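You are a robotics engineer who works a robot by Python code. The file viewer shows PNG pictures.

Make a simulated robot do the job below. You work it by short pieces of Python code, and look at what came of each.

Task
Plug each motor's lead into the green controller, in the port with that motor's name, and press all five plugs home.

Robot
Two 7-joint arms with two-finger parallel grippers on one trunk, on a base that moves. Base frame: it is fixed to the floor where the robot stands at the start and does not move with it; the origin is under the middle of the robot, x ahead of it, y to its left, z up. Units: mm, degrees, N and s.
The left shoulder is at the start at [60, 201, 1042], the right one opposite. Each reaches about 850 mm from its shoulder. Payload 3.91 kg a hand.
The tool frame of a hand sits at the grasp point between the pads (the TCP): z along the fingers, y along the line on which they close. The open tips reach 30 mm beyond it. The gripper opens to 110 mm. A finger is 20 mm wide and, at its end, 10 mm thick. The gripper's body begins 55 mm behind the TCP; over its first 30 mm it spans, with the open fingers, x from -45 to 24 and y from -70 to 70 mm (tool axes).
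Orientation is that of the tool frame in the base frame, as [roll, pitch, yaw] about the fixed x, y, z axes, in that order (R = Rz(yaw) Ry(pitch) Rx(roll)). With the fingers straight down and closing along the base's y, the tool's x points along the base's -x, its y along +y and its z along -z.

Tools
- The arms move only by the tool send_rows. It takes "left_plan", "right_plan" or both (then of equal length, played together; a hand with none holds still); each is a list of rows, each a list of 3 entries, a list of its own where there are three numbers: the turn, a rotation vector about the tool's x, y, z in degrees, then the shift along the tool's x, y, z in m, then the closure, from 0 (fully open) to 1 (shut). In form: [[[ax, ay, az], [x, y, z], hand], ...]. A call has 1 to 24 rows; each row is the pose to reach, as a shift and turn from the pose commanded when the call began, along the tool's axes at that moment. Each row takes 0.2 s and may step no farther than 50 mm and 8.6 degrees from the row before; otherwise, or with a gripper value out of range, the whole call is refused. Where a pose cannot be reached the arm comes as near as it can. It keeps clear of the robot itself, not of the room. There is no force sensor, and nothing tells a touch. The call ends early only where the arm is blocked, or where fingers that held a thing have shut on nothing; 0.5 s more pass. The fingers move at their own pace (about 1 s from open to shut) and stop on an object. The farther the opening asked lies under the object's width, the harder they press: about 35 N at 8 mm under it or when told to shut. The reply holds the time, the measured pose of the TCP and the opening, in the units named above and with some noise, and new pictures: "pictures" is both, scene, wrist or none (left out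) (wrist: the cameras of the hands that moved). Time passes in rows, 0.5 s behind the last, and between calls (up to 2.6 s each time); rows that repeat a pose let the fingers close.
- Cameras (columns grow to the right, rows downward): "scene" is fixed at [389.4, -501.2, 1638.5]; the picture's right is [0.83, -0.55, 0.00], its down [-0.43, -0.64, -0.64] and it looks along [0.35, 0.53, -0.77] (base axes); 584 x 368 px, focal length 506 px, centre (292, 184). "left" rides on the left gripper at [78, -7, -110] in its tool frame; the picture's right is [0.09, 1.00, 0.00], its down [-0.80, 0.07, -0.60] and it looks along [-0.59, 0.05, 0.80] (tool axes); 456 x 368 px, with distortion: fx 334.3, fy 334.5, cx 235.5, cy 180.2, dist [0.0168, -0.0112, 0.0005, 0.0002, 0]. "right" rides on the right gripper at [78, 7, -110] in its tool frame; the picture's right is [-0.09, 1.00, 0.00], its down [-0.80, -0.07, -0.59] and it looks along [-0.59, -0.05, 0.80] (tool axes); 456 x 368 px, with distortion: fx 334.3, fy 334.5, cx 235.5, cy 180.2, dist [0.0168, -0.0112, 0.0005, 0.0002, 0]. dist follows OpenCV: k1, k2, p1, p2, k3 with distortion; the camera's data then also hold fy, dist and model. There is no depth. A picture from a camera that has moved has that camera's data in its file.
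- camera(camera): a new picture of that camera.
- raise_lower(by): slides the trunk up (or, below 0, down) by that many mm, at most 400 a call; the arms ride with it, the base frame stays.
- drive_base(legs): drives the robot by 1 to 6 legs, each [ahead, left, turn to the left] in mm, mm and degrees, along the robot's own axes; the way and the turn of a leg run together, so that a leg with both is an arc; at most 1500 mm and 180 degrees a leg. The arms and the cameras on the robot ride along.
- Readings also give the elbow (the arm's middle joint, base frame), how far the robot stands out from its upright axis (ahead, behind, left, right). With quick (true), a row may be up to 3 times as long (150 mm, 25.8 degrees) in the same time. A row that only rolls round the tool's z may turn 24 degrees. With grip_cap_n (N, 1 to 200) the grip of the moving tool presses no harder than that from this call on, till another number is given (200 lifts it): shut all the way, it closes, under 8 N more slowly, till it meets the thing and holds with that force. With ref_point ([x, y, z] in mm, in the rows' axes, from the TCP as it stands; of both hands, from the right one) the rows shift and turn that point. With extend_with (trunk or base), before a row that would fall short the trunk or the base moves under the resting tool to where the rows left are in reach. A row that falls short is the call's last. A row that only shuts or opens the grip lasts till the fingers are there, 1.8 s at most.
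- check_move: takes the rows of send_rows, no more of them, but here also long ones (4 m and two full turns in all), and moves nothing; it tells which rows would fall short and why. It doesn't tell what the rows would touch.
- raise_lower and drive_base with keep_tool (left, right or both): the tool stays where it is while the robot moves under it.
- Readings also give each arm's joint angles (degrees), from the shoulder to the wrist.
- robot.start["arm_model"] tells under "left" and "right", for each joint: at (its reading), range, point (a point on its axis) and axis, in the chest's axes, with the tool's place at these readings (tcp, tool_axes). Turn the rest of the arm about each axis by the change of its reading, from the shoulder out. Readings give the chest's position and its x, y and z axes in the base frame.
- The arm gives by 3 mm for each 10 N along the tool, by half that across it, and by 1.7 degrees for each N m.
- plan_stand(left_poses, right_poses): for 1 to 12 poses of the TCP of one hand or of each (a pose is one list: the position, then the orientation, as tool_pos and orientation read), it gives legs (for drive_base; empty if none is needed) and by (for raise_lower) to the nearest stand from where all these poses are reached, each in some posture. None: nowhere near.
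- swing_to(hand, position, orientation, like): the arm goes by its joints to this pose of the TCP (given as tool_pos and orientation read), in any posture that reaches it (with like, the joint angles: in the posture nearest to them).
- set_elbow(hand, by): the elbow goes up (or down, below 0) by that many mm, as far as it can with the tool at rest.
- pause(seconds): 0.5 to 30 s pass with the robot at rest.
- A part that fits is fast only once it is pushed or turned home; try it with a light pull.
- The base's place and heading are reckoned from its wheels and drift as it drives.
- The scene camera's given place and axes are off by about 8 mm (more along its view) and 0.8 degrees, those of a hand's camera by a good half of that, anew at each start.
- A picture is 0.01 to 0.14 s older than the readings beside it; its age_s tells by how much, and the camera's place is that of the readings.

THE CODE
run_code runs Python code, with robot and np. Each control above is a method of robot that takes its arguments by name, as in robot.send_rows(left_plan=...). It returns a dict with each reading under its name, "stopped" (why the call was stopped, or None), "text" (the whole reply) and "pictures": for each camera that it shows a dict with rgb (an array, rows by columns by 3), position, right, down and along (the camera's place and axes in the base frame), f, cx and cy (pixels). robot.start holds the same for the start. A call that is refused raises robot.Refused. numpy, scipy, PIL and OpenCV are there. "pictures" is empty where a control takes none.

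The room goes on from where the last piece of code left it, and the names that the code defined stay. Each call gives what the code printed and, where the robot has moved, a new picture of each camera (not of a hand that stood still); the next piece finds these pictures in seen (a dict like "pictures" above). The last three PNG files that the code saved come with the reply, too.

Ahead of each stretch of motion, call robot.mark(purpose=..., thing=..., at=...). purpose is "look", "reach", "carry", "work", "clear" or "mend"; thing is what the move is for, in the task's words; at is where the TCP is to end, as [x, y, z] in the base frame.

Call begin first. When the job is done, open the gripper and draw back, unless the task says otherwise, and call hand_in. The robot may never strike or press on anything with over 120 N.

Request:
begin()

```text
The code runs in /workdir/runs/start0.
t: 0.0
left_tool_pos: [405.4, 183.4, 1139.6]
left_orientation: [180.0, -0.2, -179.9]
left_finger_gap: 109.9
left_joint angles: [-17.1, 9.9, 2.6, 90.2, -19.3, 87.2, 21.9]
left_elbow: [115.9, 298.8, 1360.1]
right_tool_pos: [399.7, -196.1, 1121.9]
right_orientation: [179.9, 0.0, -180.0]
right_finger_gap: 110.0
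right_joint angles: [-5.9, 8.5, 12.4, 94.4, -20.9, 84.3, 21.7]
right_elbow: [109.1, -311.9, 1355.9]
trunk travel left (down, up): [-486.0, 104.0]
robot x, y, heading: [-0.5, -0.5, -0.0]
stands out: [455.0, 287.0, 371.0, 383.0]
chest position: [1.9, -0.6, 1042.3]
chest axes: [[1.0, 0.0, -0.0014], [0.0, 1.0, 0.0], [0.0014, 0.0, 1.0]]
at 0 s; pictures: scene, right, left
```

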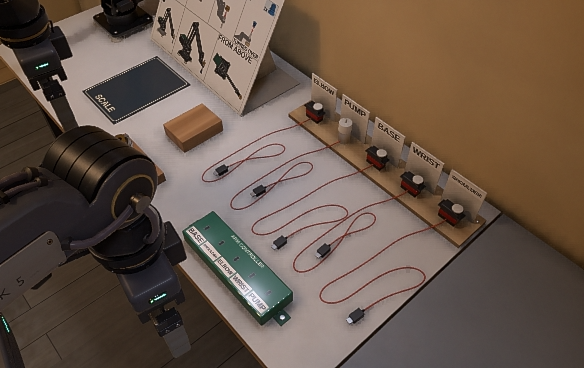

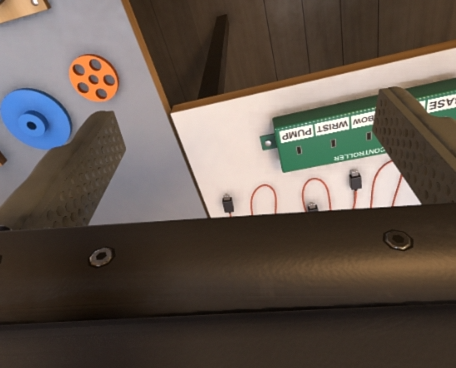

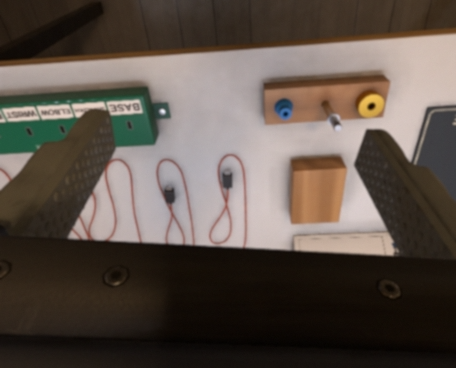

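```python
from PIL import Image
import cv2
print(robot.start.keys())
for k,v in robot.start['pictures'].items():
    print(k,{a:b for a,b in v.items() if a!='rgb'})
print(robot.start['arm_model'])
S0=robot.start['pictures']
def up(img,box=None,s=3,name='a.png'):
    im=Image.fromarray(img)
    if box: im=im.crop(box)
    im=im.resize((int(im.width*s),int(im.height*s)),Image.BICUBIC); im.save(name)
up(S0['scene']['rgb'],(170,60,500,350),4,'a.png')
up(S0['left']['rgb'],(0,40,456,260),3,'b.png')
up(S0['right']['rgb'],(180,60,456,230),5,'c.png')
```

```text
dict_keys(['stopped', 'text', 't', 'left_tool_pos', 'left_orientation', 'left_finger_gap', 'left_joint angles', 'left_elbow', 'right_tool_pos', 'right_orientation', 'right_finger_gap', 'right_joint angles', 'right_elbow', 'trunk travel left (down, up)', 'robot x, y, heading', 'stands out', 'chest position', 'chest axes', 'pictures', 'arm_model'])
scene {'position': array([ 389.4, -501.2, 1638.5]), 'right': array([ 0.8327, -0.5538,  0.    ]), 'down': array([-0.4257, -0.6401, -0.6396]), 'along': array([ 0.3542,  0.5326, -0.7687]), 'f': 505.5, 'cx': 292.0, 'cy': 184.0, 'age_s': 0.103}
right {'position': array([ 323.2, -189.3, 1229.2]), 'right': array([ 8.750e-02,  9.961e-01, -3.000e-04]), 'down': array([ 0.8012, -0.0703,  0.5942]), 'along': array([ 0.5919, -0.0522, -0.8043]), 'f': 334.3, 'cx': 235.5, 'cy': 180.2, 'fy': 334.5, 'dist': array([ 0.0168, -0.0112,  0.0005,  0.0002,  0.    ]), 'model': 'radial', 'age_s': 0.034}
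left {'position': array([ 327.2,  175. , 1248.2]), 'right': array([-0.0874,  0.9962,  0.0022]), 'down': array([0.802 , 0.069 , 0.5933]), 'along': array([ 0.5909,  0.0537, -0.805 ]), 'f': 334.3, 'cx': 235.5, 'cy': 180.2, 'fy': 334.5, 'dist': array([ 0.0168, -0.0112,  0.0005,  0.0002,  0.    ]), 'model': 'radial', 'age_s': 0.04}
{'left': {'at': [-17.12, 9.86, 2.59, 90.17, -19.32, 87.16, 21.89], 'range': [[-129.0, 129.0], [-84.0, 118.0], [-147.0, 147.0], [2.0, 152.0], [-164.0, 164.0], [-115.0, 115.0], [-172.0, 172.0]], 'point': [[58.8, 146.3, -150.9], [58.6, 201.5, 0.3], [75.0, 230.9, 95.9], [113.4, 299.6, 319.0], [206.0, 262.5, 314.2], [402.6, 183.5, 304.1], [402.7, 183.5, 234.1]], 'axis': [[-0.0013, 0.3429, 0.9394], [0.2949, 0.8977, -0.3273], [-0.1623, -0.2905, -0.943], [0.3372, 0.8818, -0.3297], [-0.9269, 0.3723, 0.0479], [0.3728, 0.9279, 0.0007], [-0.0018, -0.0001, 1.0]], 'slides': [False, False, False, False, False, False, False], 'tcp': [403.0, 183.5, 99.1], 'tool_axes': [[-1.0, -0.0001, -0.0018], [-0.0001, 1.0, 0.0001], [0.0018, 0.0001, -1.0]]}, 'right': {'at': [-5.91, 8.5, 12.43, 94.38, -20.94, 84.25, 21.75], 'range': [[-129.0, 129.0], [-84.0, 118.0], [-147.0, 147.0], [2.0, 152.0], [-164.0, 164.0], [-115.0, 115.0], [-172.0, 172.0]], 'point': [[58.8, -146.2, -150.9], [58.6, -201.4, 0.3], [73.3, -234.3, 95.1], [107.8, -311.1, 316.2], [200.1, -274.4, 306.4], [396.3, -196.4, 285.5], [396.5, -196.4, 215.5]], 'axis': [[0.0013, 0.3429, -0.9394], [-0.1034, 0.9344, 0.3409], [0.1458, -0.3248, 0.9345], [-0.3128, 0.881, 0.355], [0.9247, 0.3678, -0.0982], [-0.3697, 0.9292, -0.0007], [0.0021, 0.0001, -1.0]], 'slides': [False, False, False, False, False, False, False], 'tcp': [396.8, -196.4, 80.5], 'tool_axes': [[-1.0, 0.0009, -0.0021], [0.0009, 1.0, 0.0001], [0.0021, 0.0001, -1.0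]]}}
at 0 s; pictures: a.png, b.png, c.png
```

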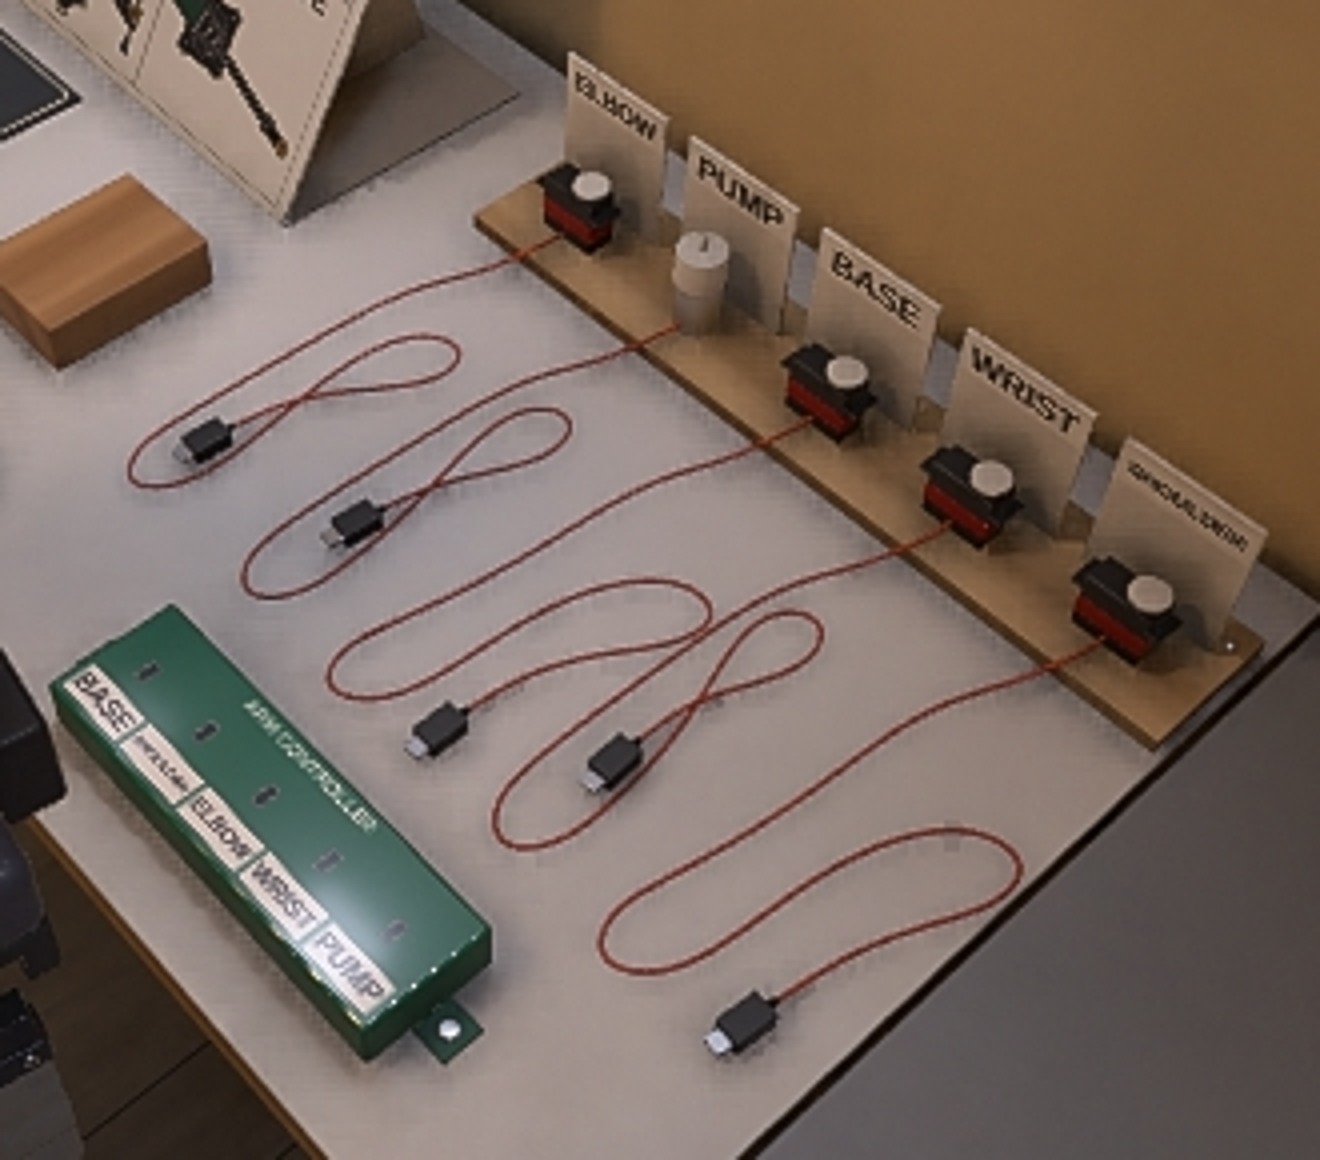

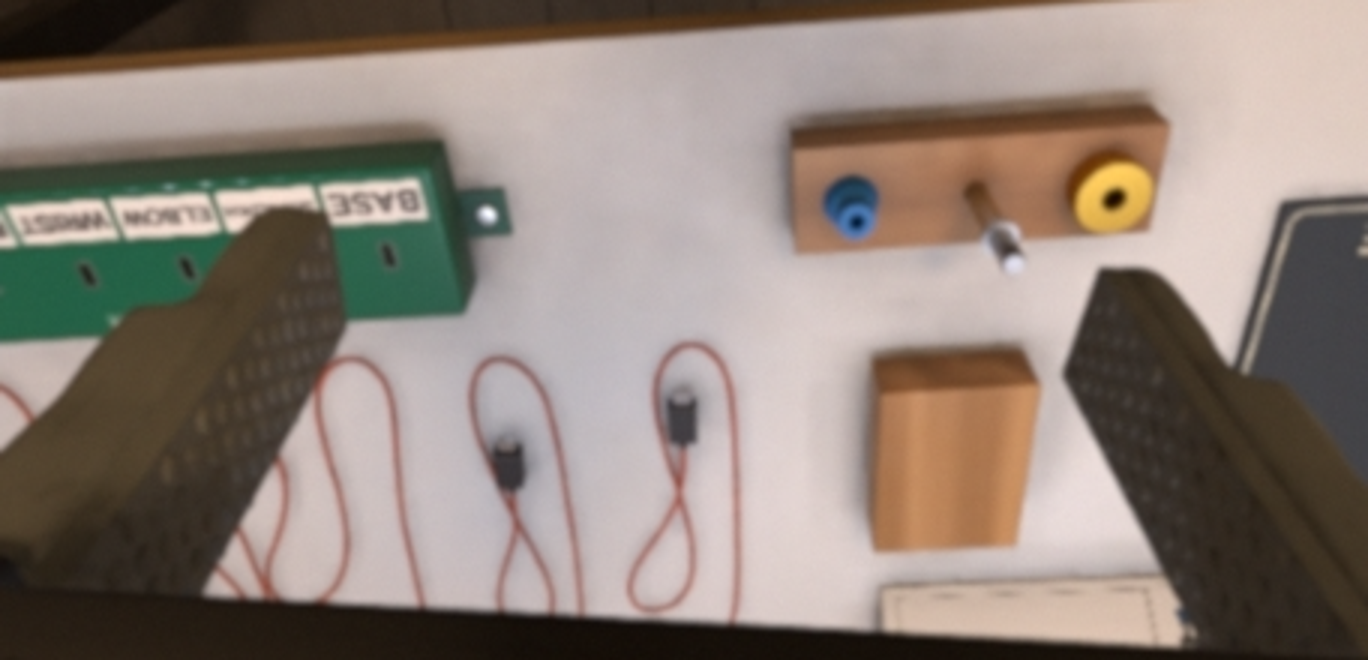

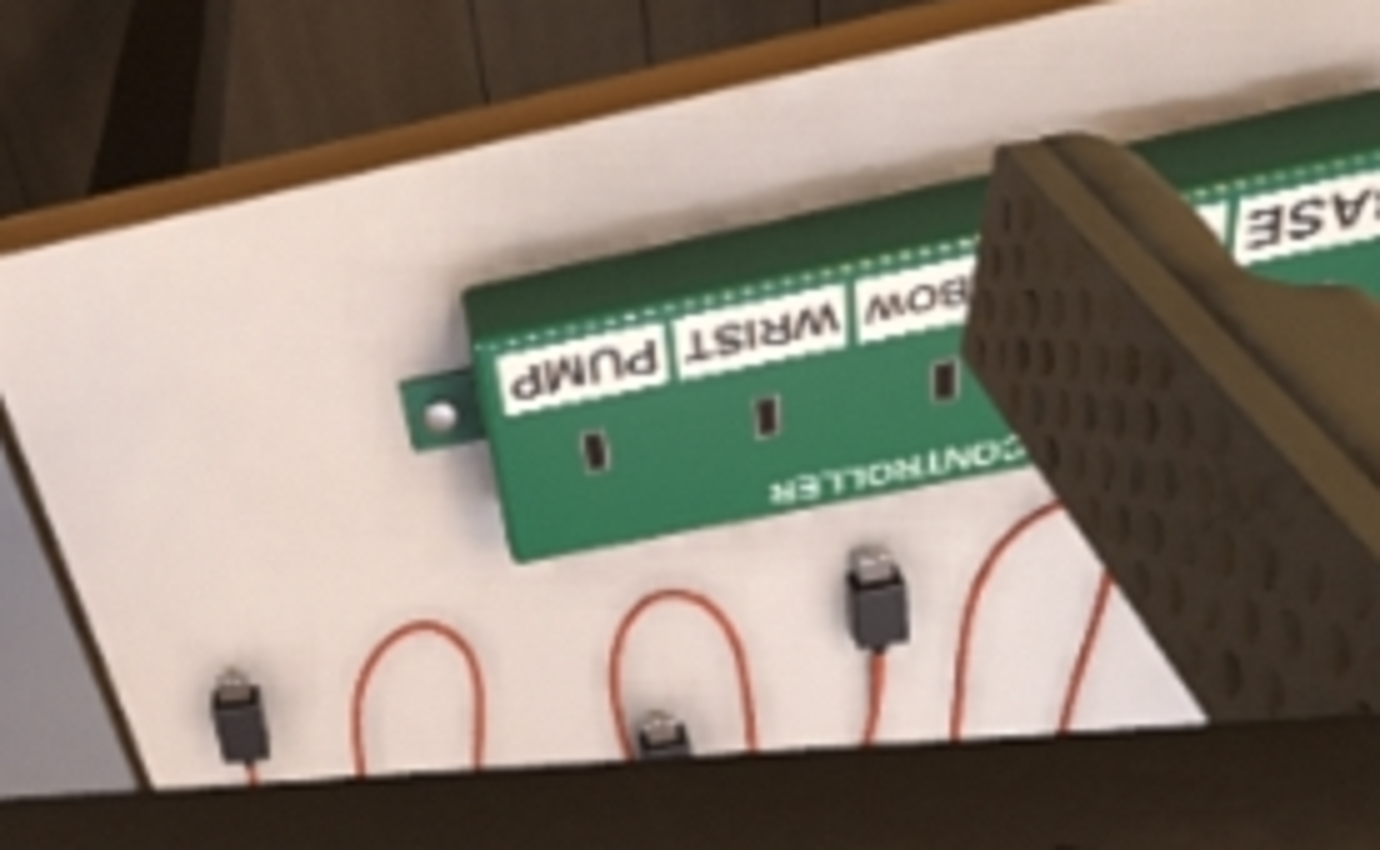

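```python
def avg(cam,n=6):
    ps=[robot.camera(camera=cam)['pictures'][cam] for _ in range(n)]
    p=dict(ps[0]); p['rgb']=np.mean([q['rgb'].astype(float) for q in ps],0).round().astype(np.uint8)
    p['rgbf']=np.mean([q['rgb'].astype(float) for q in ps],0)
    for k in ['position','right','down','along']:
        p[k]=np.mean([q[k] for q in ps],0)
    p['all']=ps
    return p
A={c:avg(c,8) for c in ['scene','left','right']}
for c in A: print(c,[q['position'] for q in A[c]['all']])
r=robot.camera(camera='right'); print(r['text'], r.keys())
up(A['scene']['rgb'],(175,195,305,335),9,'a.png')
up(A['scene']['rgb'],(260,220,380,335),10,'b.png')
up(A['right']['rgb'],(210,110,400,220),7,'c.png')
```

```text
scene [array([ 389.4, -501.2, 1638.5]), array([ 389.4, -501.2, 1638.5]), array([ 389.4, -501.2, 1638.5]), array([ 389.4, -501.2, 1638.5]), array([ 389.4, -501.2, 1638.5]), array([ 389.4, -501.2, 1638.5]), array([ 389.4, -501.2, 1638.5]), array([ 389.4, -501.2, 1638.5])]
left [array([ 327.2,  175. , 1248.2]), array([ 327.2,  175. , 1248.2]), array([ 327.2,  175. , 1248.2]), array([ 327.2,  175. , 1248.2]), array([ 327.2,  175. , 1248.2]), array([ 327.2,  175. , 1248.2]), array([ 327.2,  175. , 1248.2]), array([ 327.2,  175. , 1248.2])]
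right [array([ 323.2, -189.3, 1229.2]), array([ 323.2, -189.3, 1229.2]), array([ 323.2, -189.3, 1229.2]), array([ 323.2, -189.3, 1229.2]), array([ 323.2, -189.3, 1229.2]), array([ 323.2, -189.3, 1229.2]), array([ 323.2, -189.3, 1229.2]), array([ 323.2, -189.3, 1229.2])]
taken dict_keys(['stopped', 'text', 'taken', 'pictures'])
at 0 s; pictures: a.png, b.png, c.png
```

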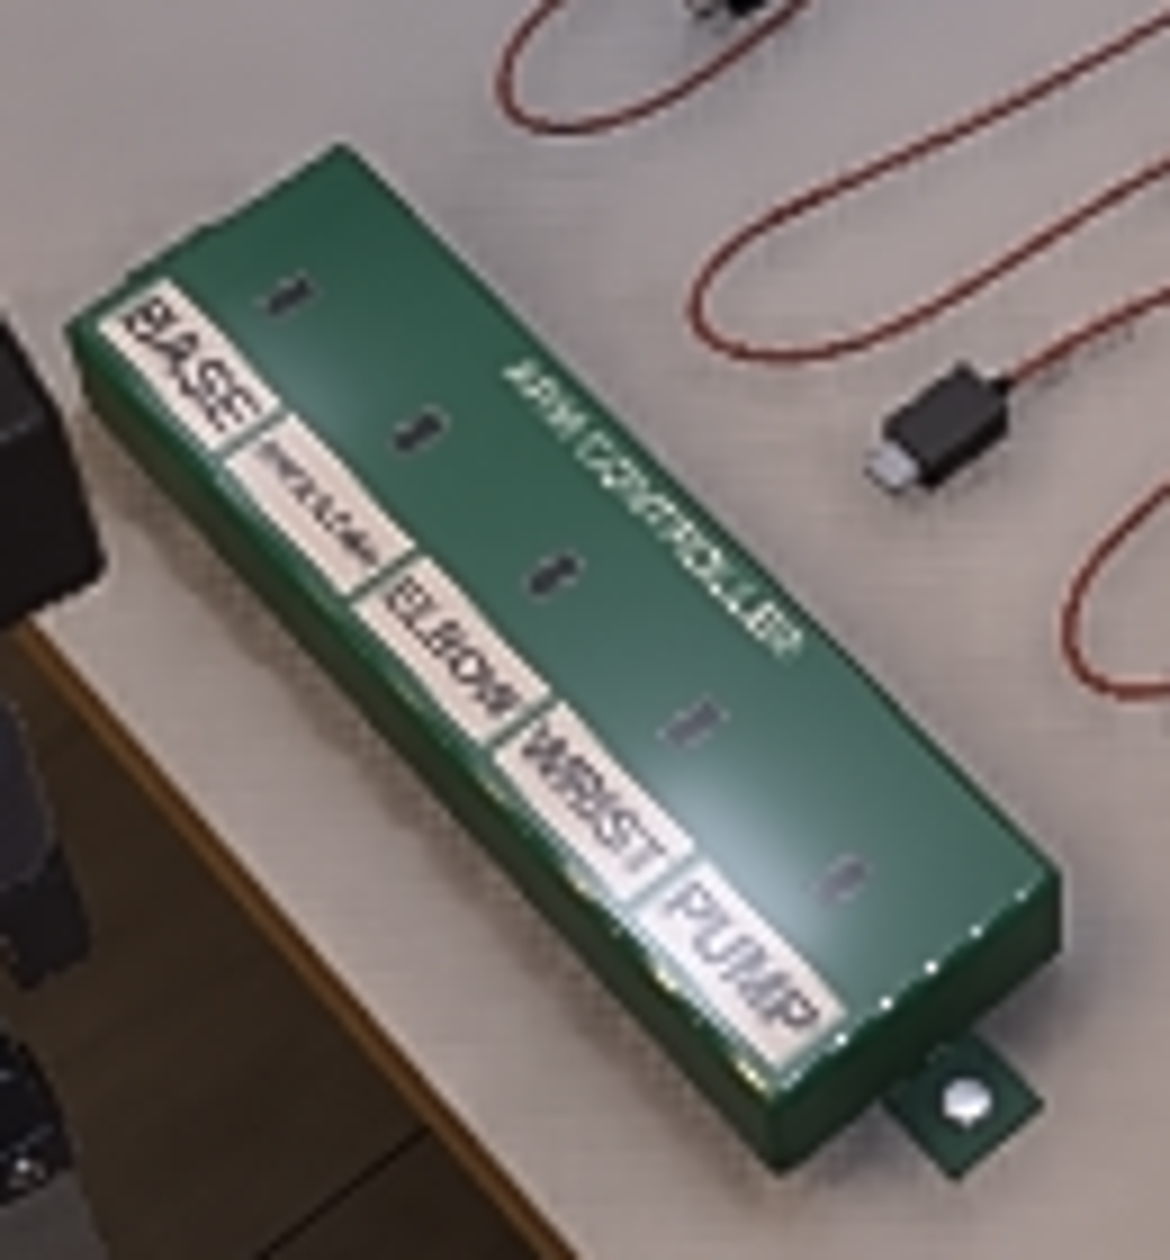

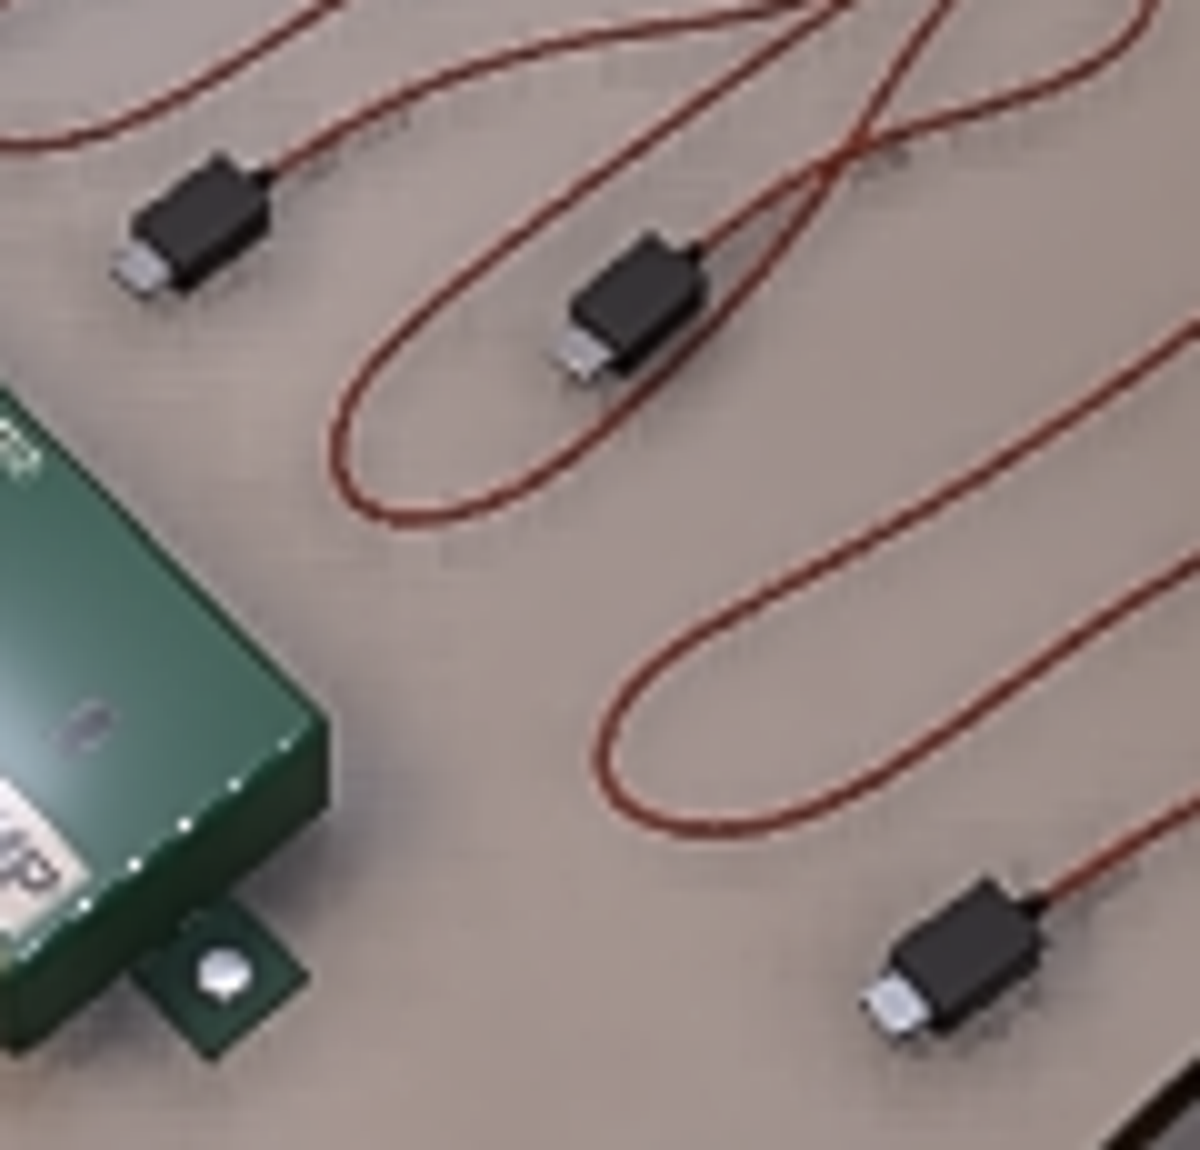

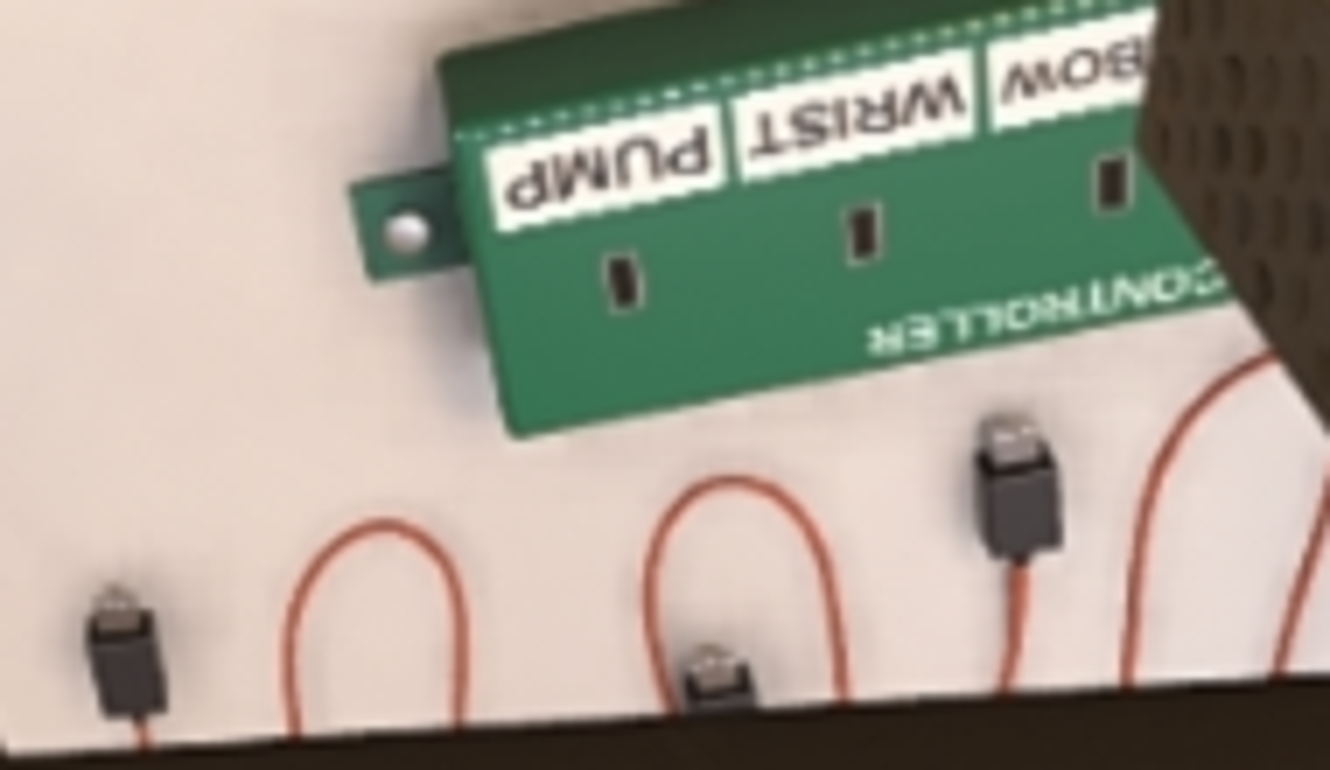

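```python
from scipy.spatial.transform import Rotation as Rot, Slerp
from scipy.optimize import least_squares
np.set_printoptions(precision=2,suppress=True,linewidth=160)
def Rc(p): return np.stack([p['right'],p['down'],p['along']],1)
def Kof(p): return np.array([[p['f'],0,p['cx']],[0,p.get('fy',p['f']),p['cy']],[0,0,1.]])
def ray(p,uv):
    d=np.array(p.get('dist',np.zeros(5)),float)
    xy=cv2.undistortPoints(np.array([[uv]],float),Kof(p),d)[0,0]
    v=Rc(p)@np.array([xy[0],xy[1],1.]); return np.array(p['position'],float),v/np.linalg.norm(v)
def proj(p,X):
    X=np.atleast_2d(np.array(X,float)); Y=(X-p['position'])@Rc(p)
    return cv2.projectPoints(Y,np.zeros(3),np.zeros(3),Kof(p),np.array(p.get('dist',np.zeros(5)),float))[0][:,0]
def tri(obs):
    M=np.zeros((3,3));b=np.zeros(3);rs=[ray(p,uv) for p,uv in obs]
    for o,v in rs:
        P=np.eye(3)-np.outer(v,v);M+=P;b+=P@o
    X=np.linalg.solve(M,b)
    return X,np.array([np.linalg.norm(np.cross(X-o,v)) for o,v in rs])
def onz(p,uv,z):
    o,v=ray(p,uv); return o+v*(z-o[2])/v[2]
def px(x0,y0,s): return lambda X,Y:(x0+X/s,y0+Y/s)
sa=px(175,195,9); sb=px(260,220,10); rc=px(210,110,7); lb=px(0,40,3); s4=px(170,60,4)
sc,L,R=A['scene'],A['left'],A['right']
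F0={
'PUMP':[(sc,sa(840,882)),(R,rc(624,281))],
'WRIST':[(sc,sa(692,723)),(R,rc(863,232)),(L,lb(87,274))],
'ELBOW':[(sc,sa(552,574)),(R,rc(1112,182)),(L,lb(187,268))],
'BASE':[(sc,sa(289,296)),(L,lb(389,256))],
'screwR':[(sc,sa(967,1100)),(R,rc(406,233))],
'plugB':[(sc,sb(200,208)),(R,rc(1020,512))],
'plugS':[(sc,sb(965,945)),(R,rc(128,680))],
'plugE':[(sc,s4(207,436)),(L,lb(682,424))],
'plugP':[(sc,s4(356,518)),(L,lb(510,470))],
'cornerFR':[(sc,sa(1058,875)),(R,rc(512,438))],
'cornerFL':[(sc,sa(340,146)),(L,lb(463,312))],
}
for k,o in F0.items(): print(k,*tri(o))
print(tri(F0['WRIST'][1:]),tri(F0['ELBOW'][1:]))
up(A['scene']['rgb'],(190,130,330,220),9,'a.png')
up(A['scene']['rgb'],(60,0,340,200),4,'b.png')
up(A['left']['rgb'],(100,80,270,250),7,'c.png')
```

```text
PUMP [ 593.98 -115.18  800.35] [2.99 2.99]
WRIST [571.43 -82.5  836.3 ] [9.44 9.8  4.62]
ELBOW [564.66 -36.78 836.34] [10.05 10.23  4.59]
BASE [556.66  51.27 834.89] [5.95 5.95]
screwR [ 595.19 -159.04  773.34] [4.18 4.18]
plugB [684.13 -14.21 772.53] [1.06 1.06]
plugS [ 706.02 -233.71  789.74] [2.66 2.66]
plugE [663.59 193.68 803.81] [5.81 5.81]
plugP [701.53  97.78 806.35] [4.8 4.8]
cornerFR [ 630.91 -139.57  803.29] [2.88 2.88]
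cornerFL [585.44  82.67 831.63] [5.96 5.96]
(array([560.7 , -80.18, 845.76]), array([3.83, 3.83])) (array([553.65, -35.28, 846.15]), array([3.75, 3.75]))
at 0 s; pictures: a.png, b.png, c.png
```

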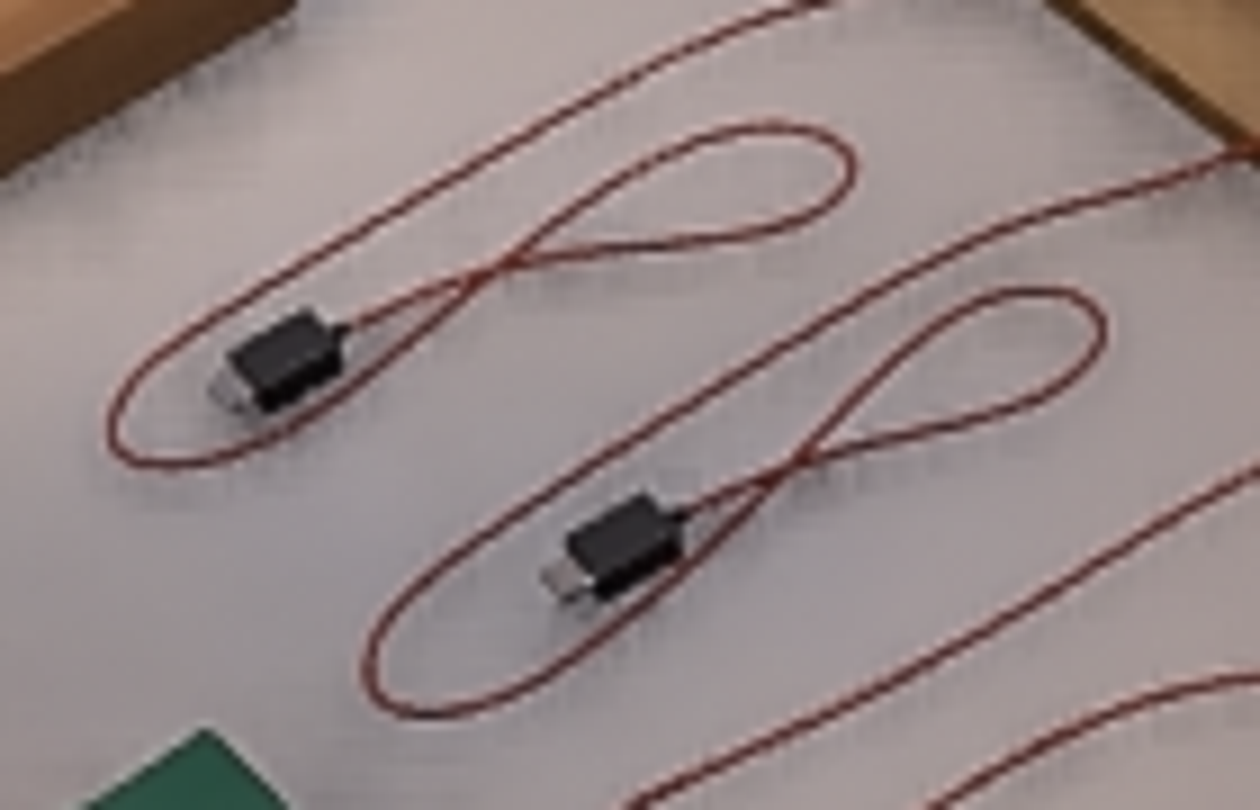

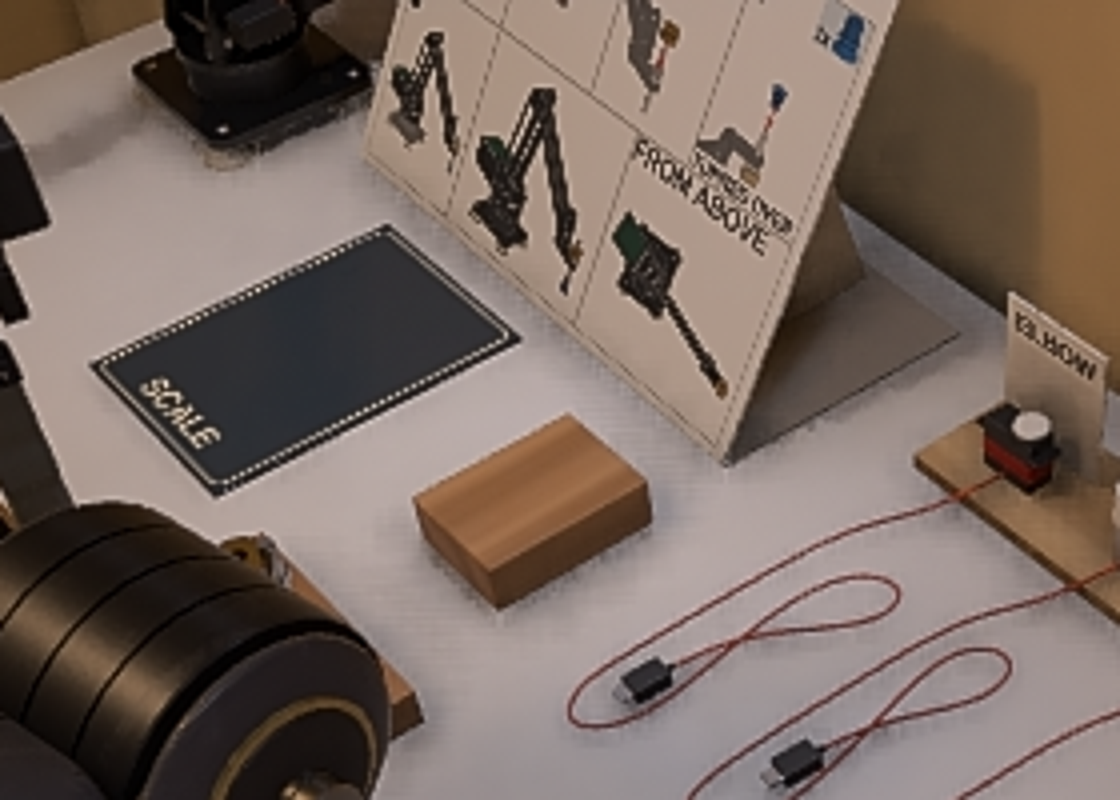

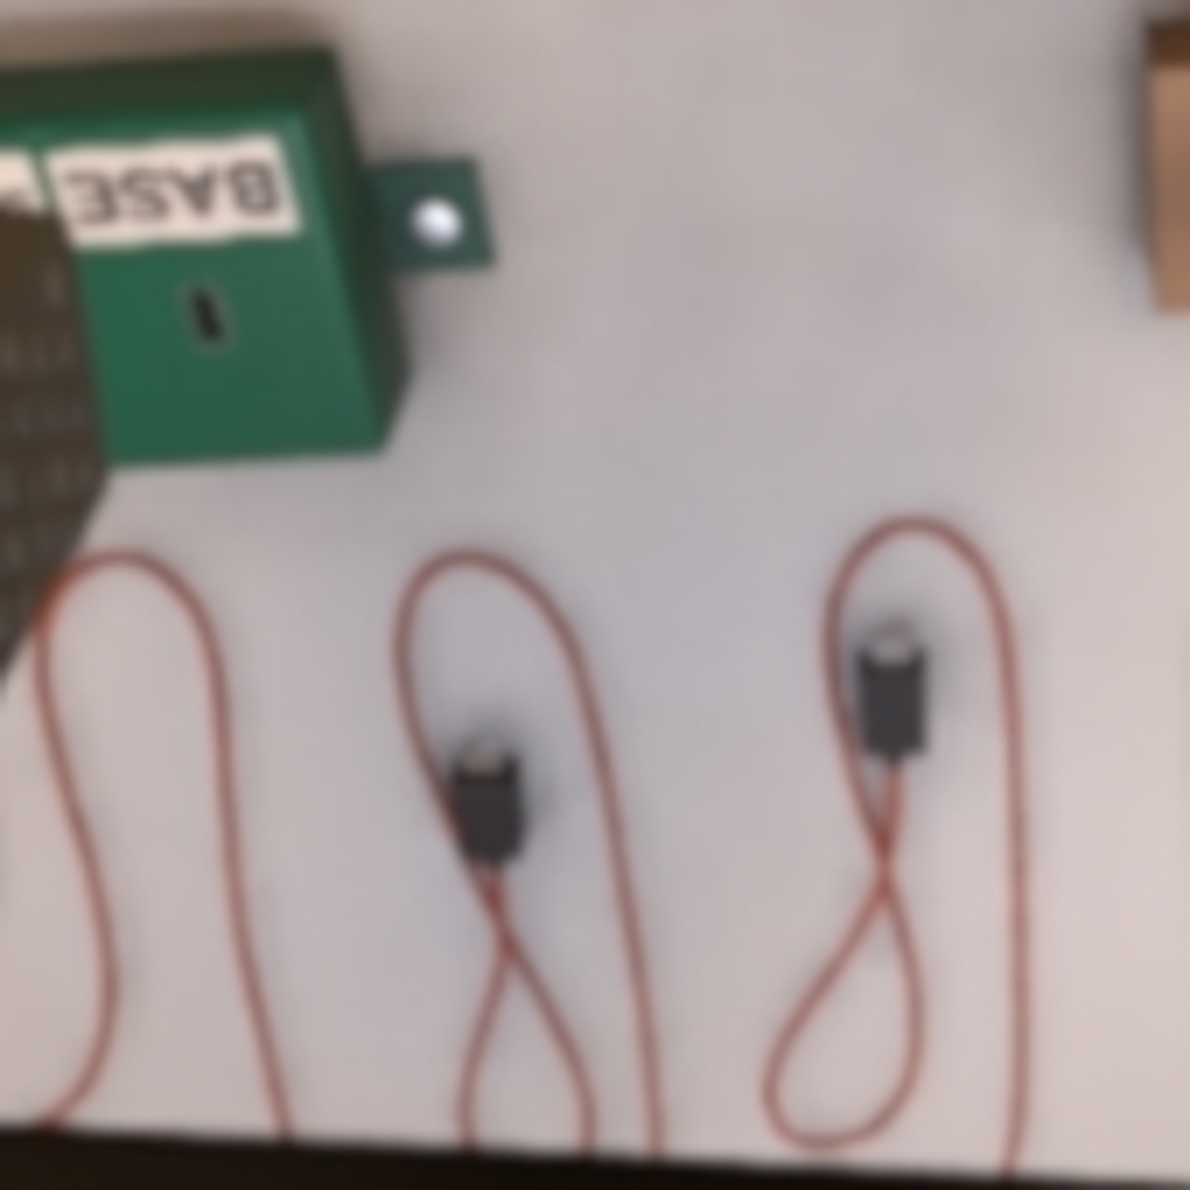

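```python
lc=px(100,80,7); s9=px(190,130,9); s4b=px(60,0,4); r5=px(180,60,5)
obs0={
'PUMP':('top',[('scene',sa(840,882)),('right',rc(624,281))]),
'WRIST':('top',[('scene',sa(692,723)),('right',rc(863,232)),('left',lb(87,274))]),
'ELBOW':('top',[('scene',sa(552,574)),('right',rc(1112,182)),('left',lb(187,268))]),
'SHOULDER':('top',[('scene',sa(419,431))]),
'BASE':('top',[('scene',sa(289,296)),('left',lc(207,317))]),
'screwR':('scr',[('scene',sa(967,1100)),('right',rc(406,233))]),
'plugB':('pl',[('scene',sb(200,208)),('right',rc(1020,512))]),
'plugW':('pl',[('scene',sb(636,288))]),
'plugS':('pl',[('scene',sb(965,945)),('right',rc(128,680))]),
'plugE':('pl',[('scene',s9(285,352)),('left',lc(893,715))]),
'plugP':('pl',[('scene',s9(624,537)),('left',lc(490,822))]),
'loopE':('tb',[('scene',s9(115,445)),('left',lc(912,521))]),
'loopE2':('tb',[('scene',s9(845,147)),('left',lc(822,1145))]),
'loopP':('tb',[('scene',s9(378,697)),('left',lc(463,557))]),
'loopS':('tb',[('scene',sb(618,803)),('right',rc(383,523))]),
'loopW':('tb',[('scene',sb(357,500)),('right',rc(730,481))]),
'blk1':('blk',[('scene',s4b(414,498)),('left',lb(1037,384))]),
'blk2':('blk',[('scene',s4b(493,573)),('left',lb(878,391))]),
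'blk3':('blk',[('scene',s4b(648,485)),('left',lb(875,550))]),
'blk4':('blk',[('scene',s4b(568,414)),('left',lb(1017,545))]),
}
def adj(p,d):
    q=dict(p); Rm=Rc(p)@Rot.from_rotvec(np.radians(d[3:6])).as_matrix()
    q['position']=p['position']+Rc(p)@d[:3]; q['right'],q['down'],q['along']=Rm.T; return q
pl=['top','scr','pl','tb','blk']; ks=list(obs0)
def res(x):
    C={c:adj(A[c],x[6*i:6*i+6]) for i,c in enumerate(['scene','left','right'])}
    r=list(x[:6]/[5,5,10,.5,.5,.5])+list(x[6:18]/([3,3,5,.3,.3,.3]*2))
    for j,k in enumerate(ks):
        X=[*x[23+2*j:25+2*j],x[18+pl.index(obs0[k][0])]]
        for c,uv in obs0[k][1]: r+=list((proj(C[c],X)[0]-uv)/(1.2 if 'loop' in k else .5))
    return np.array(r)
x0=np.r_[np.zeros(18),[840,810,815,805,835],[620,0]*len(ks)]
s=least_squares(res,x0); x=s.x; print(s.cost,x[:18].reshape(3,6),dict(zip(pl,x[18:23])))
print(np.sqrt(np.diag(np.linalg.inv(s.jac.T@s.jac)))[:25])
P0={k:np.array([*x[23+2*j:25+2*j],x[18+pl.index(obs0[k][0])]]) for j,k in enumerate(ks)}
for k in ks: print(k,P0[k])
C0={c:adj(A[c],x[6*i:6*i+6]) for i,c in enumerate(['scene','left','right'])}
zt=x[21]-1.5
print('edge',onz(C0['right'],(172,112),zt),onz(C0['right'],(455,46),zt),onz(C0['left'],(0,66),zt),onz(C0['left'],(455,34),zt))
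print('leg foot',onz(C0['right'],(217,16),0),onz(C0['right'],(228,15),0),onz(C0['left'],(102,3),0),onz(C0['left'],(103,14),0))
zp=x[20]
for n,pts,f in [('S',[(888,962),(988,877),(1044,930),(945,1012)],sb),('B',[(130,222),(220,151),(268,197),(178,268)],sb),('W',[(567,305),(652,231),(708,274),(620,350)],sb),('E',[(226,359),(308,309),(343,347),(262,396)],s9),('P',[(565,543),(645,491),(683,529),(602,582)],s9)]:
    Q=np.array([onz(C0['scene'],f(*p),zp) for p in pts]); d=(Q[1]+Q[2]-Q[0]-Q[3])/2; w=(Q[0]+Q[1]-Q[2]-Q[3])/2
    print(n,Q.mean(0),np.linalg.norm(d),np.linalg.norm(w),np.degrees(np.arctan2(d[1],d[0])))
for n,p in [('E',(560,237)),('P',(680,325)),('B',(812,420)),('W',(950,527)),('S',(1105,642))]: print(n,onz(C0['scene'],s4(*p),zt+15))
up(np.clip(A['scene']['rgbf']*2.5,0,255).astype(np.uint8),(0,100,300,368),4,'a.png')
```

```text
9.323802091174633 [[-6.36  0.5  -3.36 -0.19 -0.59 -0.55]
 [ 1.1  -0.84  0.69  0.15  0.07  0.24]
 [-1.79  2.66  3.47 -0.17 -0.07  0.04]] {'top': np.float64(839.6931994068517), 'scr': np.float64(808.65340142477), 'pl': np.float64(815.6420205416625), 'tb': np.float64(805.862223969085), 'blk': np.float64(837.2383060044889)}
[4.3  4.15 6.78 0.25 0.29 0.27 2.86 2.49 3.92 0.25 0.27 0.22 2.62 2.45 3.82 0.26 0.26 0.25 5.68 6.53 6.22 6.59 6.6  3.98 2.75]
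PUMP [ 571.82 -127.21  839.69]
WRIST [564.95 -81.96 839.69]
ELBOW [558.14 -36.6  839.69]
SHOULDER [551.75   8.66 839.69]
BASE [544.46  53.98 839.69]
screwR [ 575.76 -166.81  808.65]
plugB [654.32 -34.33 815.64]
plugW [714.65 -94.09 815.64]
plugS [ 685.69 -235.5   815.64]
plugE [646.23 192.77 815.64]
plugP [685.64  99.49 815.64]
loopE [600.31 194.3  805.86]
loopE2 [800.26 184.46 805.86]
loopP [617.61  94.77 805.86]
loopS [ 653.06 -175.22  805.86]
loopW [647.71 -97.46 805.86]
blk1 [590.47 364.99 837.24]
blk2 [601.75 287.28 837.24]
blk3 [707.9  305.05 837.24]
blk4 [697.11 383.61 837.24]
edge [ 517.23 -296.12  804.36] [462.69  62.66 804.36] [ 490.93 -115.34  804.36] [403.6  458.76 804.36]
leg foot [ 549.15 -274.5     0.  ] [ 549.39 -237.52    0.  ] [ 547.41 -242.15    0.  ] [ 580.71 -243.81    0.  ]
S [ 685.69 -235.45  815.64] 24.27185201631134 13.221454146349384 7.057765214398827
B [653.91 -33.44 815.64] 23.692535588511934 14.200000401332922 10.663769920778222
W [714.59 -94.47 815.64] 24.071441611350444 14.089090301997846 11.480312223179608
E [645.54 192.13 815.64] 24.17599888304156 15.420937936825647 8.131202454155922
P [685.33  98.61 815.64] 23.98954281625313 14.784831874108873 8.092638191564408
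E [892.44 214.83 819.36]
P [908.9  117.98 819.36]
B [926.41  20.81 819.36]
W [939.87 -76.68 819.36]
S [ 955.88 -174.25  819.36]
at 0 s; pictures: a.png
```

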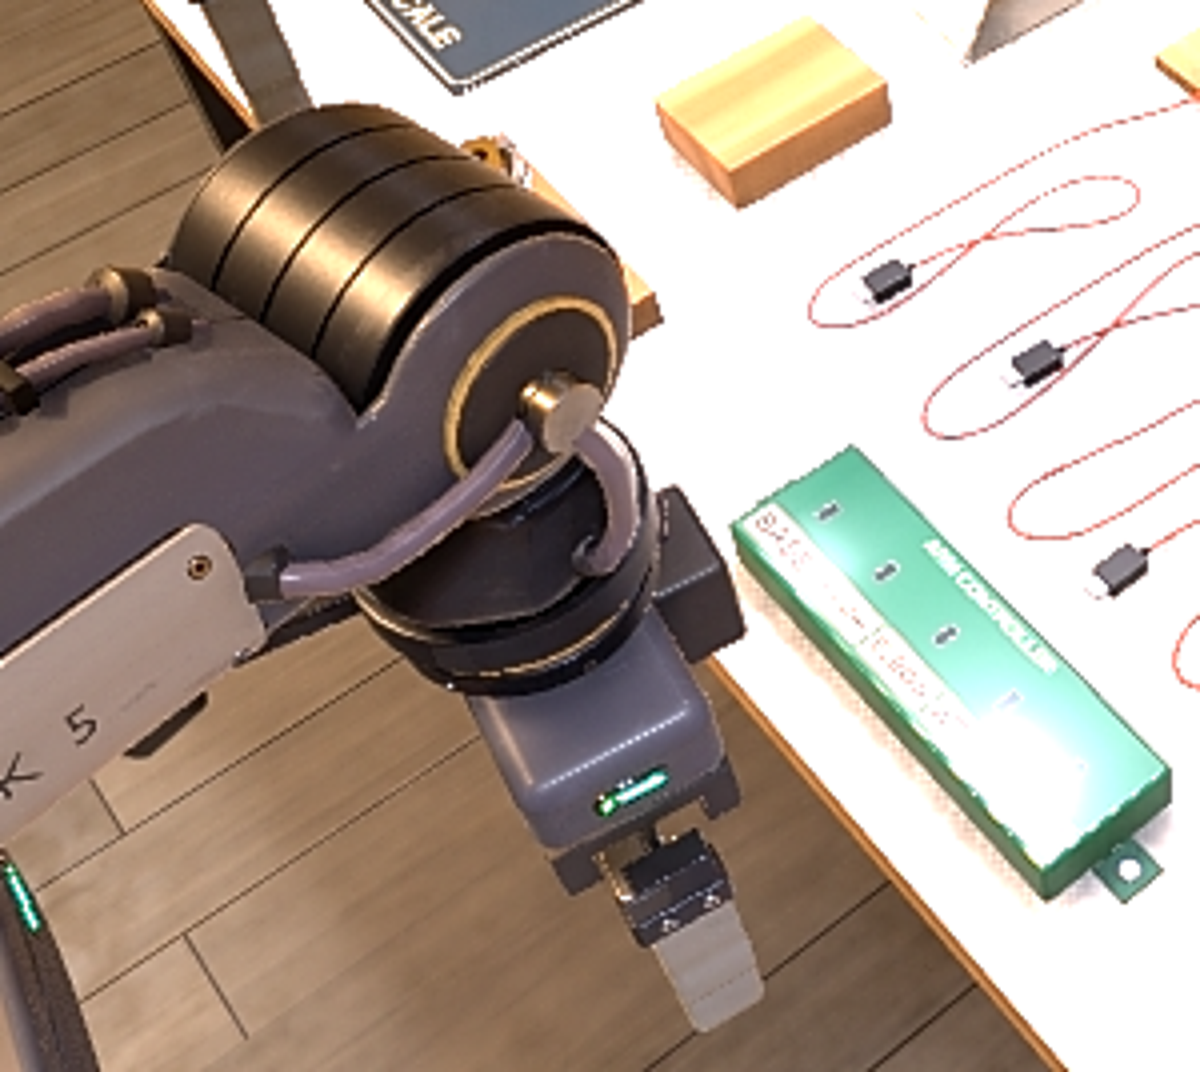

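```python
TH=8.6
def nt(th): 
    t=np.radians(th); return np.array([np.cos(t),np.sin(t),0]),np.array([-np.sin(t),np.cos(t),0])
Z=np.array([0,0,1.])
def Rpick(al,th=TH):
    n,t=nt(th);a=np.radians(al); z=-np.cos(a)*n-np.sin(a)*Z; y=t; return np.stack([np.cross(y,z),y,z],1)
def Rins(al,th=TH):
    n,t=nt(th);a=np.radians(al); z=np.sin(a)*t-np.cos(a)*Z; x=-np.sin(a)*Z-np.cos(a)*t; return np.stack([x,np.cross(z,x),z],1)
def rpy(Rm): return Rot.from_matrix(Rm).as_euler('xyz',degrees=True)
def Rof(e): return Rot.from_euler('xyz',e,degrees=True).as_matrix()
def poses(al):
    out=[]
    for k in ['plugB','plugS','plugE','plugW','plugP']:
        Rm=Rpick(al); out.append((P0[k]-30*Rm[:,2],Rm))
    for k in ['BASE','SHOULDER','ELBOW','WRIST','PUMP']:
        Rm=Rins(al); out.append((P0[k]+12*Z-33*Rm[:,2],Rm))
    return out
print(Rins(45))
for al in [40,45,50,55,60]:
    r=robot.plan_stand(right_poses=[[*map(float,p),*map(float,rpy(Rm))] for p,Rm in poses(al)])
    print(al,r['text'])
```

```text
[[ 0.11 -0.99 -0.11]
 [-0.7  -0.15  0.7 ]
 [-0.71  0.   -0.71]]
40 legs: [[300.0, 150.0, 0.0], [0.0, 0.0, 15.0]]
by: -200.0
45 legs: [[300.0, 150.0, 0.0], [0.0, 0.0, 15.0]]
by: -200.0
50 legs: [[225.0, 150.0, 0.0], [0.0, 0.0, 15.0]]
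by: 0.0
55 legs: [[225.0, 150.0, 0.0], [0.0, 0.0, 15.0]]
by: 0.0
60 legs: [[225.0, 75.0, 0.0], [0.0, 0.0, 15.0]]
by: 0.0
at 0 s; pictures: scene
```

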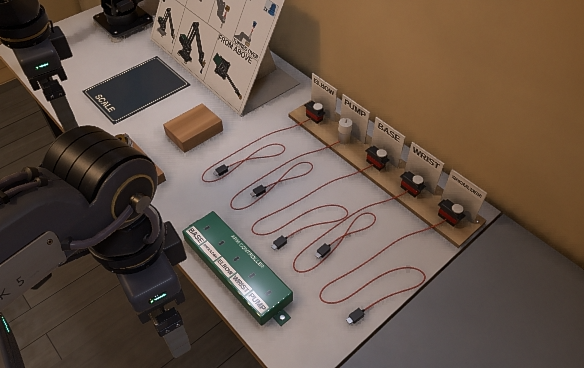

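```python
AM=robot.start['arm_model']
def rod(a,t):
    K=np.array([[0,-a[2],a[1]],[a[2],0,-a[0]],[-a[1],a[0],0]]); return np.eye(3)+np.sin(t)*K+(1-np.cos(t))*K@K
MM={h:dict(at=np.array(m['at']),rg=np.array(m['range']),pt=np.array(m['point']),ax=np.array([np.array(a)/np.linalg.norm(a) for a in m['axis']]),tcp=np.array(m['tcp']),R=Rot.from_matrix(np.array(m['tool_axes']).T).as_matrix()) for h,m in AM.items()}
def fk(h,q,full=False):
    m=MM[h];Rm=np.eye(3);t=np.zeros(3);pts=[];axs=[]
    for i in range(7):
        pts.append(Rm@m['pt'][i]+t);axs.append(Rm@m['ax'][i])
        Ri=rod(m['ax'][i],np.radians(q[i]-m['at'][i]))
        t=t+Rm@(m['pt'][i]-Ri@m['pt'][i]);Rm=Rm@Ri
    p=Rm@m['tcp']+t
    return (p,Rm@m['R'],np.array(pts),np.array(axs)) if full else (p,Rm@m['R'])
def ik(h,p,Rm,q0,it=60,ns=0.3):
    m=MM[h];q=np.array(q0,float);mid=m['rg'].mean(1);hw=(m['rg'][:,1]-m['rg'][:,0])/2
    for k in range(it):
        pp,RR,pts,axs=fk(h,q,True)
        e=np.r_[(p-pp)/300,cv2.Rodrigues(Rm@RR.T)[0].ravel()]
        J=np.vstack([np.cross(axs,pp-pts).T/300,axs.T])
        Ji=J.T@np.linalg.inv(J@J.T+1e-3*np.eye(6))
        dq=Ji@e+(np.eye(7)-Ji@J)@(-((q-mid)/hw)**5*(ns if k<it-6 else 0))
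        dq=np.degrees(dq); dq*=min(1,15/max(abs(dq).max(),1e-9)); q=np.clip(q+dq,m['rg'][:,0],m['rg'][:,1])
    return q,np.linalg.norm(e)*300,min((q-m['rg'][:,0]).min(),(m['rg'][:,1]-q).min())
def toch(st,p,Rm):
    B=Rof([0,0,st[2]]); return B.T@(p-np.array([st[0],st[1],st[3]])),B.T@Rm
import time;t0=time.time()
n_,t_=nt(TH)
for al in [45,50]:
  for dn in [170,210,250]:
    best=[]
    for dt in [0,80,160]:
      for hd in [9,20,35]:
        for zz in [1042,1120]:
            b=dn*n_+dt*t_; st=(b[0],b[1],hd,zz)
            o=[ik('right',*toch(st,p,Rm),MM['right']['at'],30) for p,Rm in [poses(al)[i] for i in (1,2,3,4,5,9)]]
            best.append((round(min(m-e for q,e,m in o),1),dt,hd,zz))
    print(al,dn,sorted(best)[::-1][:4],[max([b for b in best if b[2]==hd]) for hd in (9,20)])
print(time.time()-t0)
```

```text
45 170 [(np.float64(12.8), 80, 20, 1120), (np.float64(9.3), 0, 35, 1120), (np.float64(9.3), 0, 35, 1042), (np.float64(9.1), 80, 20, 1042)] [(np.float64(-32.1), 80, 9, 1042), (np.float64(12.8), 80, 20, 1120)]
45 210 [(np.float64(21.0), 80, 20, 1120), (np.float64(18.7), 0, 20, 1120), (np.float64(18.3), 160, 20, 1120), (np.float64(17.5), 80, 20, 1042)] [(np.float64(12.9), 80, 9, 1120), (np.float64(21.0), 80, 20, 1120)]
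45 250 [(np.float64(20.6), 160, 9, 1120), (np.float64(20.4), 80, 9, 1120), (np.float64(18.0), 160, 35, 1042), (np.float64(17.8), 0, 9, 1120)] [(np.float64(20.6), 160, 9, 1120), (np.float64(15.0), 80, 20, 1120)]
50 170 [(np.float64(21.2), 80, 20, 1120), (np.float64(17.5), 160, 20, 1120), (np.float64(16.3), 80, 20, 1042), (np.float64(15.1), 0, 20, 1120)] [(np.float64(8.6), 80, 9, 1120), (np.float64(21.2), 80, 20, 1120)]
50 210 [(np.float64(25.4), 160, 35, 1042), (np.float64(21.2), 80, 9, 1120), (np.float64(20.3), 0, 20, 1120), (np.float64(18.9), 160, 9, 1120)] [(np.float64(21.2), 80, 9, 1120), (np.float64(20.3), 0, 20, 1120)]
50 250 [(np.float64(24.2), 160, 9, 1120), (np.float64(22.4), 80, 9, 1120), (np.float64(21.6), 160, 9, 1042), (np.float64(20.5), 160, 35, 1042)] [(np.float64(24.2), 160, 9, 1120), (np.float64(13.5), 0, 20, 1120)]
3.3008766174316406
at 0 s; pictures: none, as the robot has not moved
```

```python
robot.mark(purpose='reach',thing='BASE motor plug',at=[629,62,1122])
r=robot.drive_base(legs=[[203,75,20]])
print(r['text']); last=r
```

```text
t: 2.0
left_tool_pos: [506.9, 421.9, 1140.1]
left_orientation: [180.0, -0.1, -159.7]
left_finger_gap: 109.9
left_joint angles: [-17.1, 9.9, 2.6, 90.1, -19.3, 87.2, 21.8]
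left_elbow: [197.2, 428.3, 1359.3]
right_tool_pos: [633.2, 64.2, 1120.3]
right_orientation: [180.0, -0.1, -159.6]
right_finger_gap: 110.0
right_joint angles: [-5.9, 8.5, 12.4, 94.3, -20.9, 84.4, 21.7]
right_elbow: [401.0, -145.7, 1356.9]
trunk travel left (down, up): [-486.0, 104.0]
robot x, y, heading: [191.9, 105.5, 20.4]
stands out: [456.0, 287.0, 372.0, 383.0]
chest position: [191.2, 107.6, 1041.3]
chest axes: [[0.937, 0.3493, -0.0017], [-0.3493, 0.937, -0.0001], [0.0016, 0.0007, 1.0]]
at 2 s; pictures: scene, right, left
```

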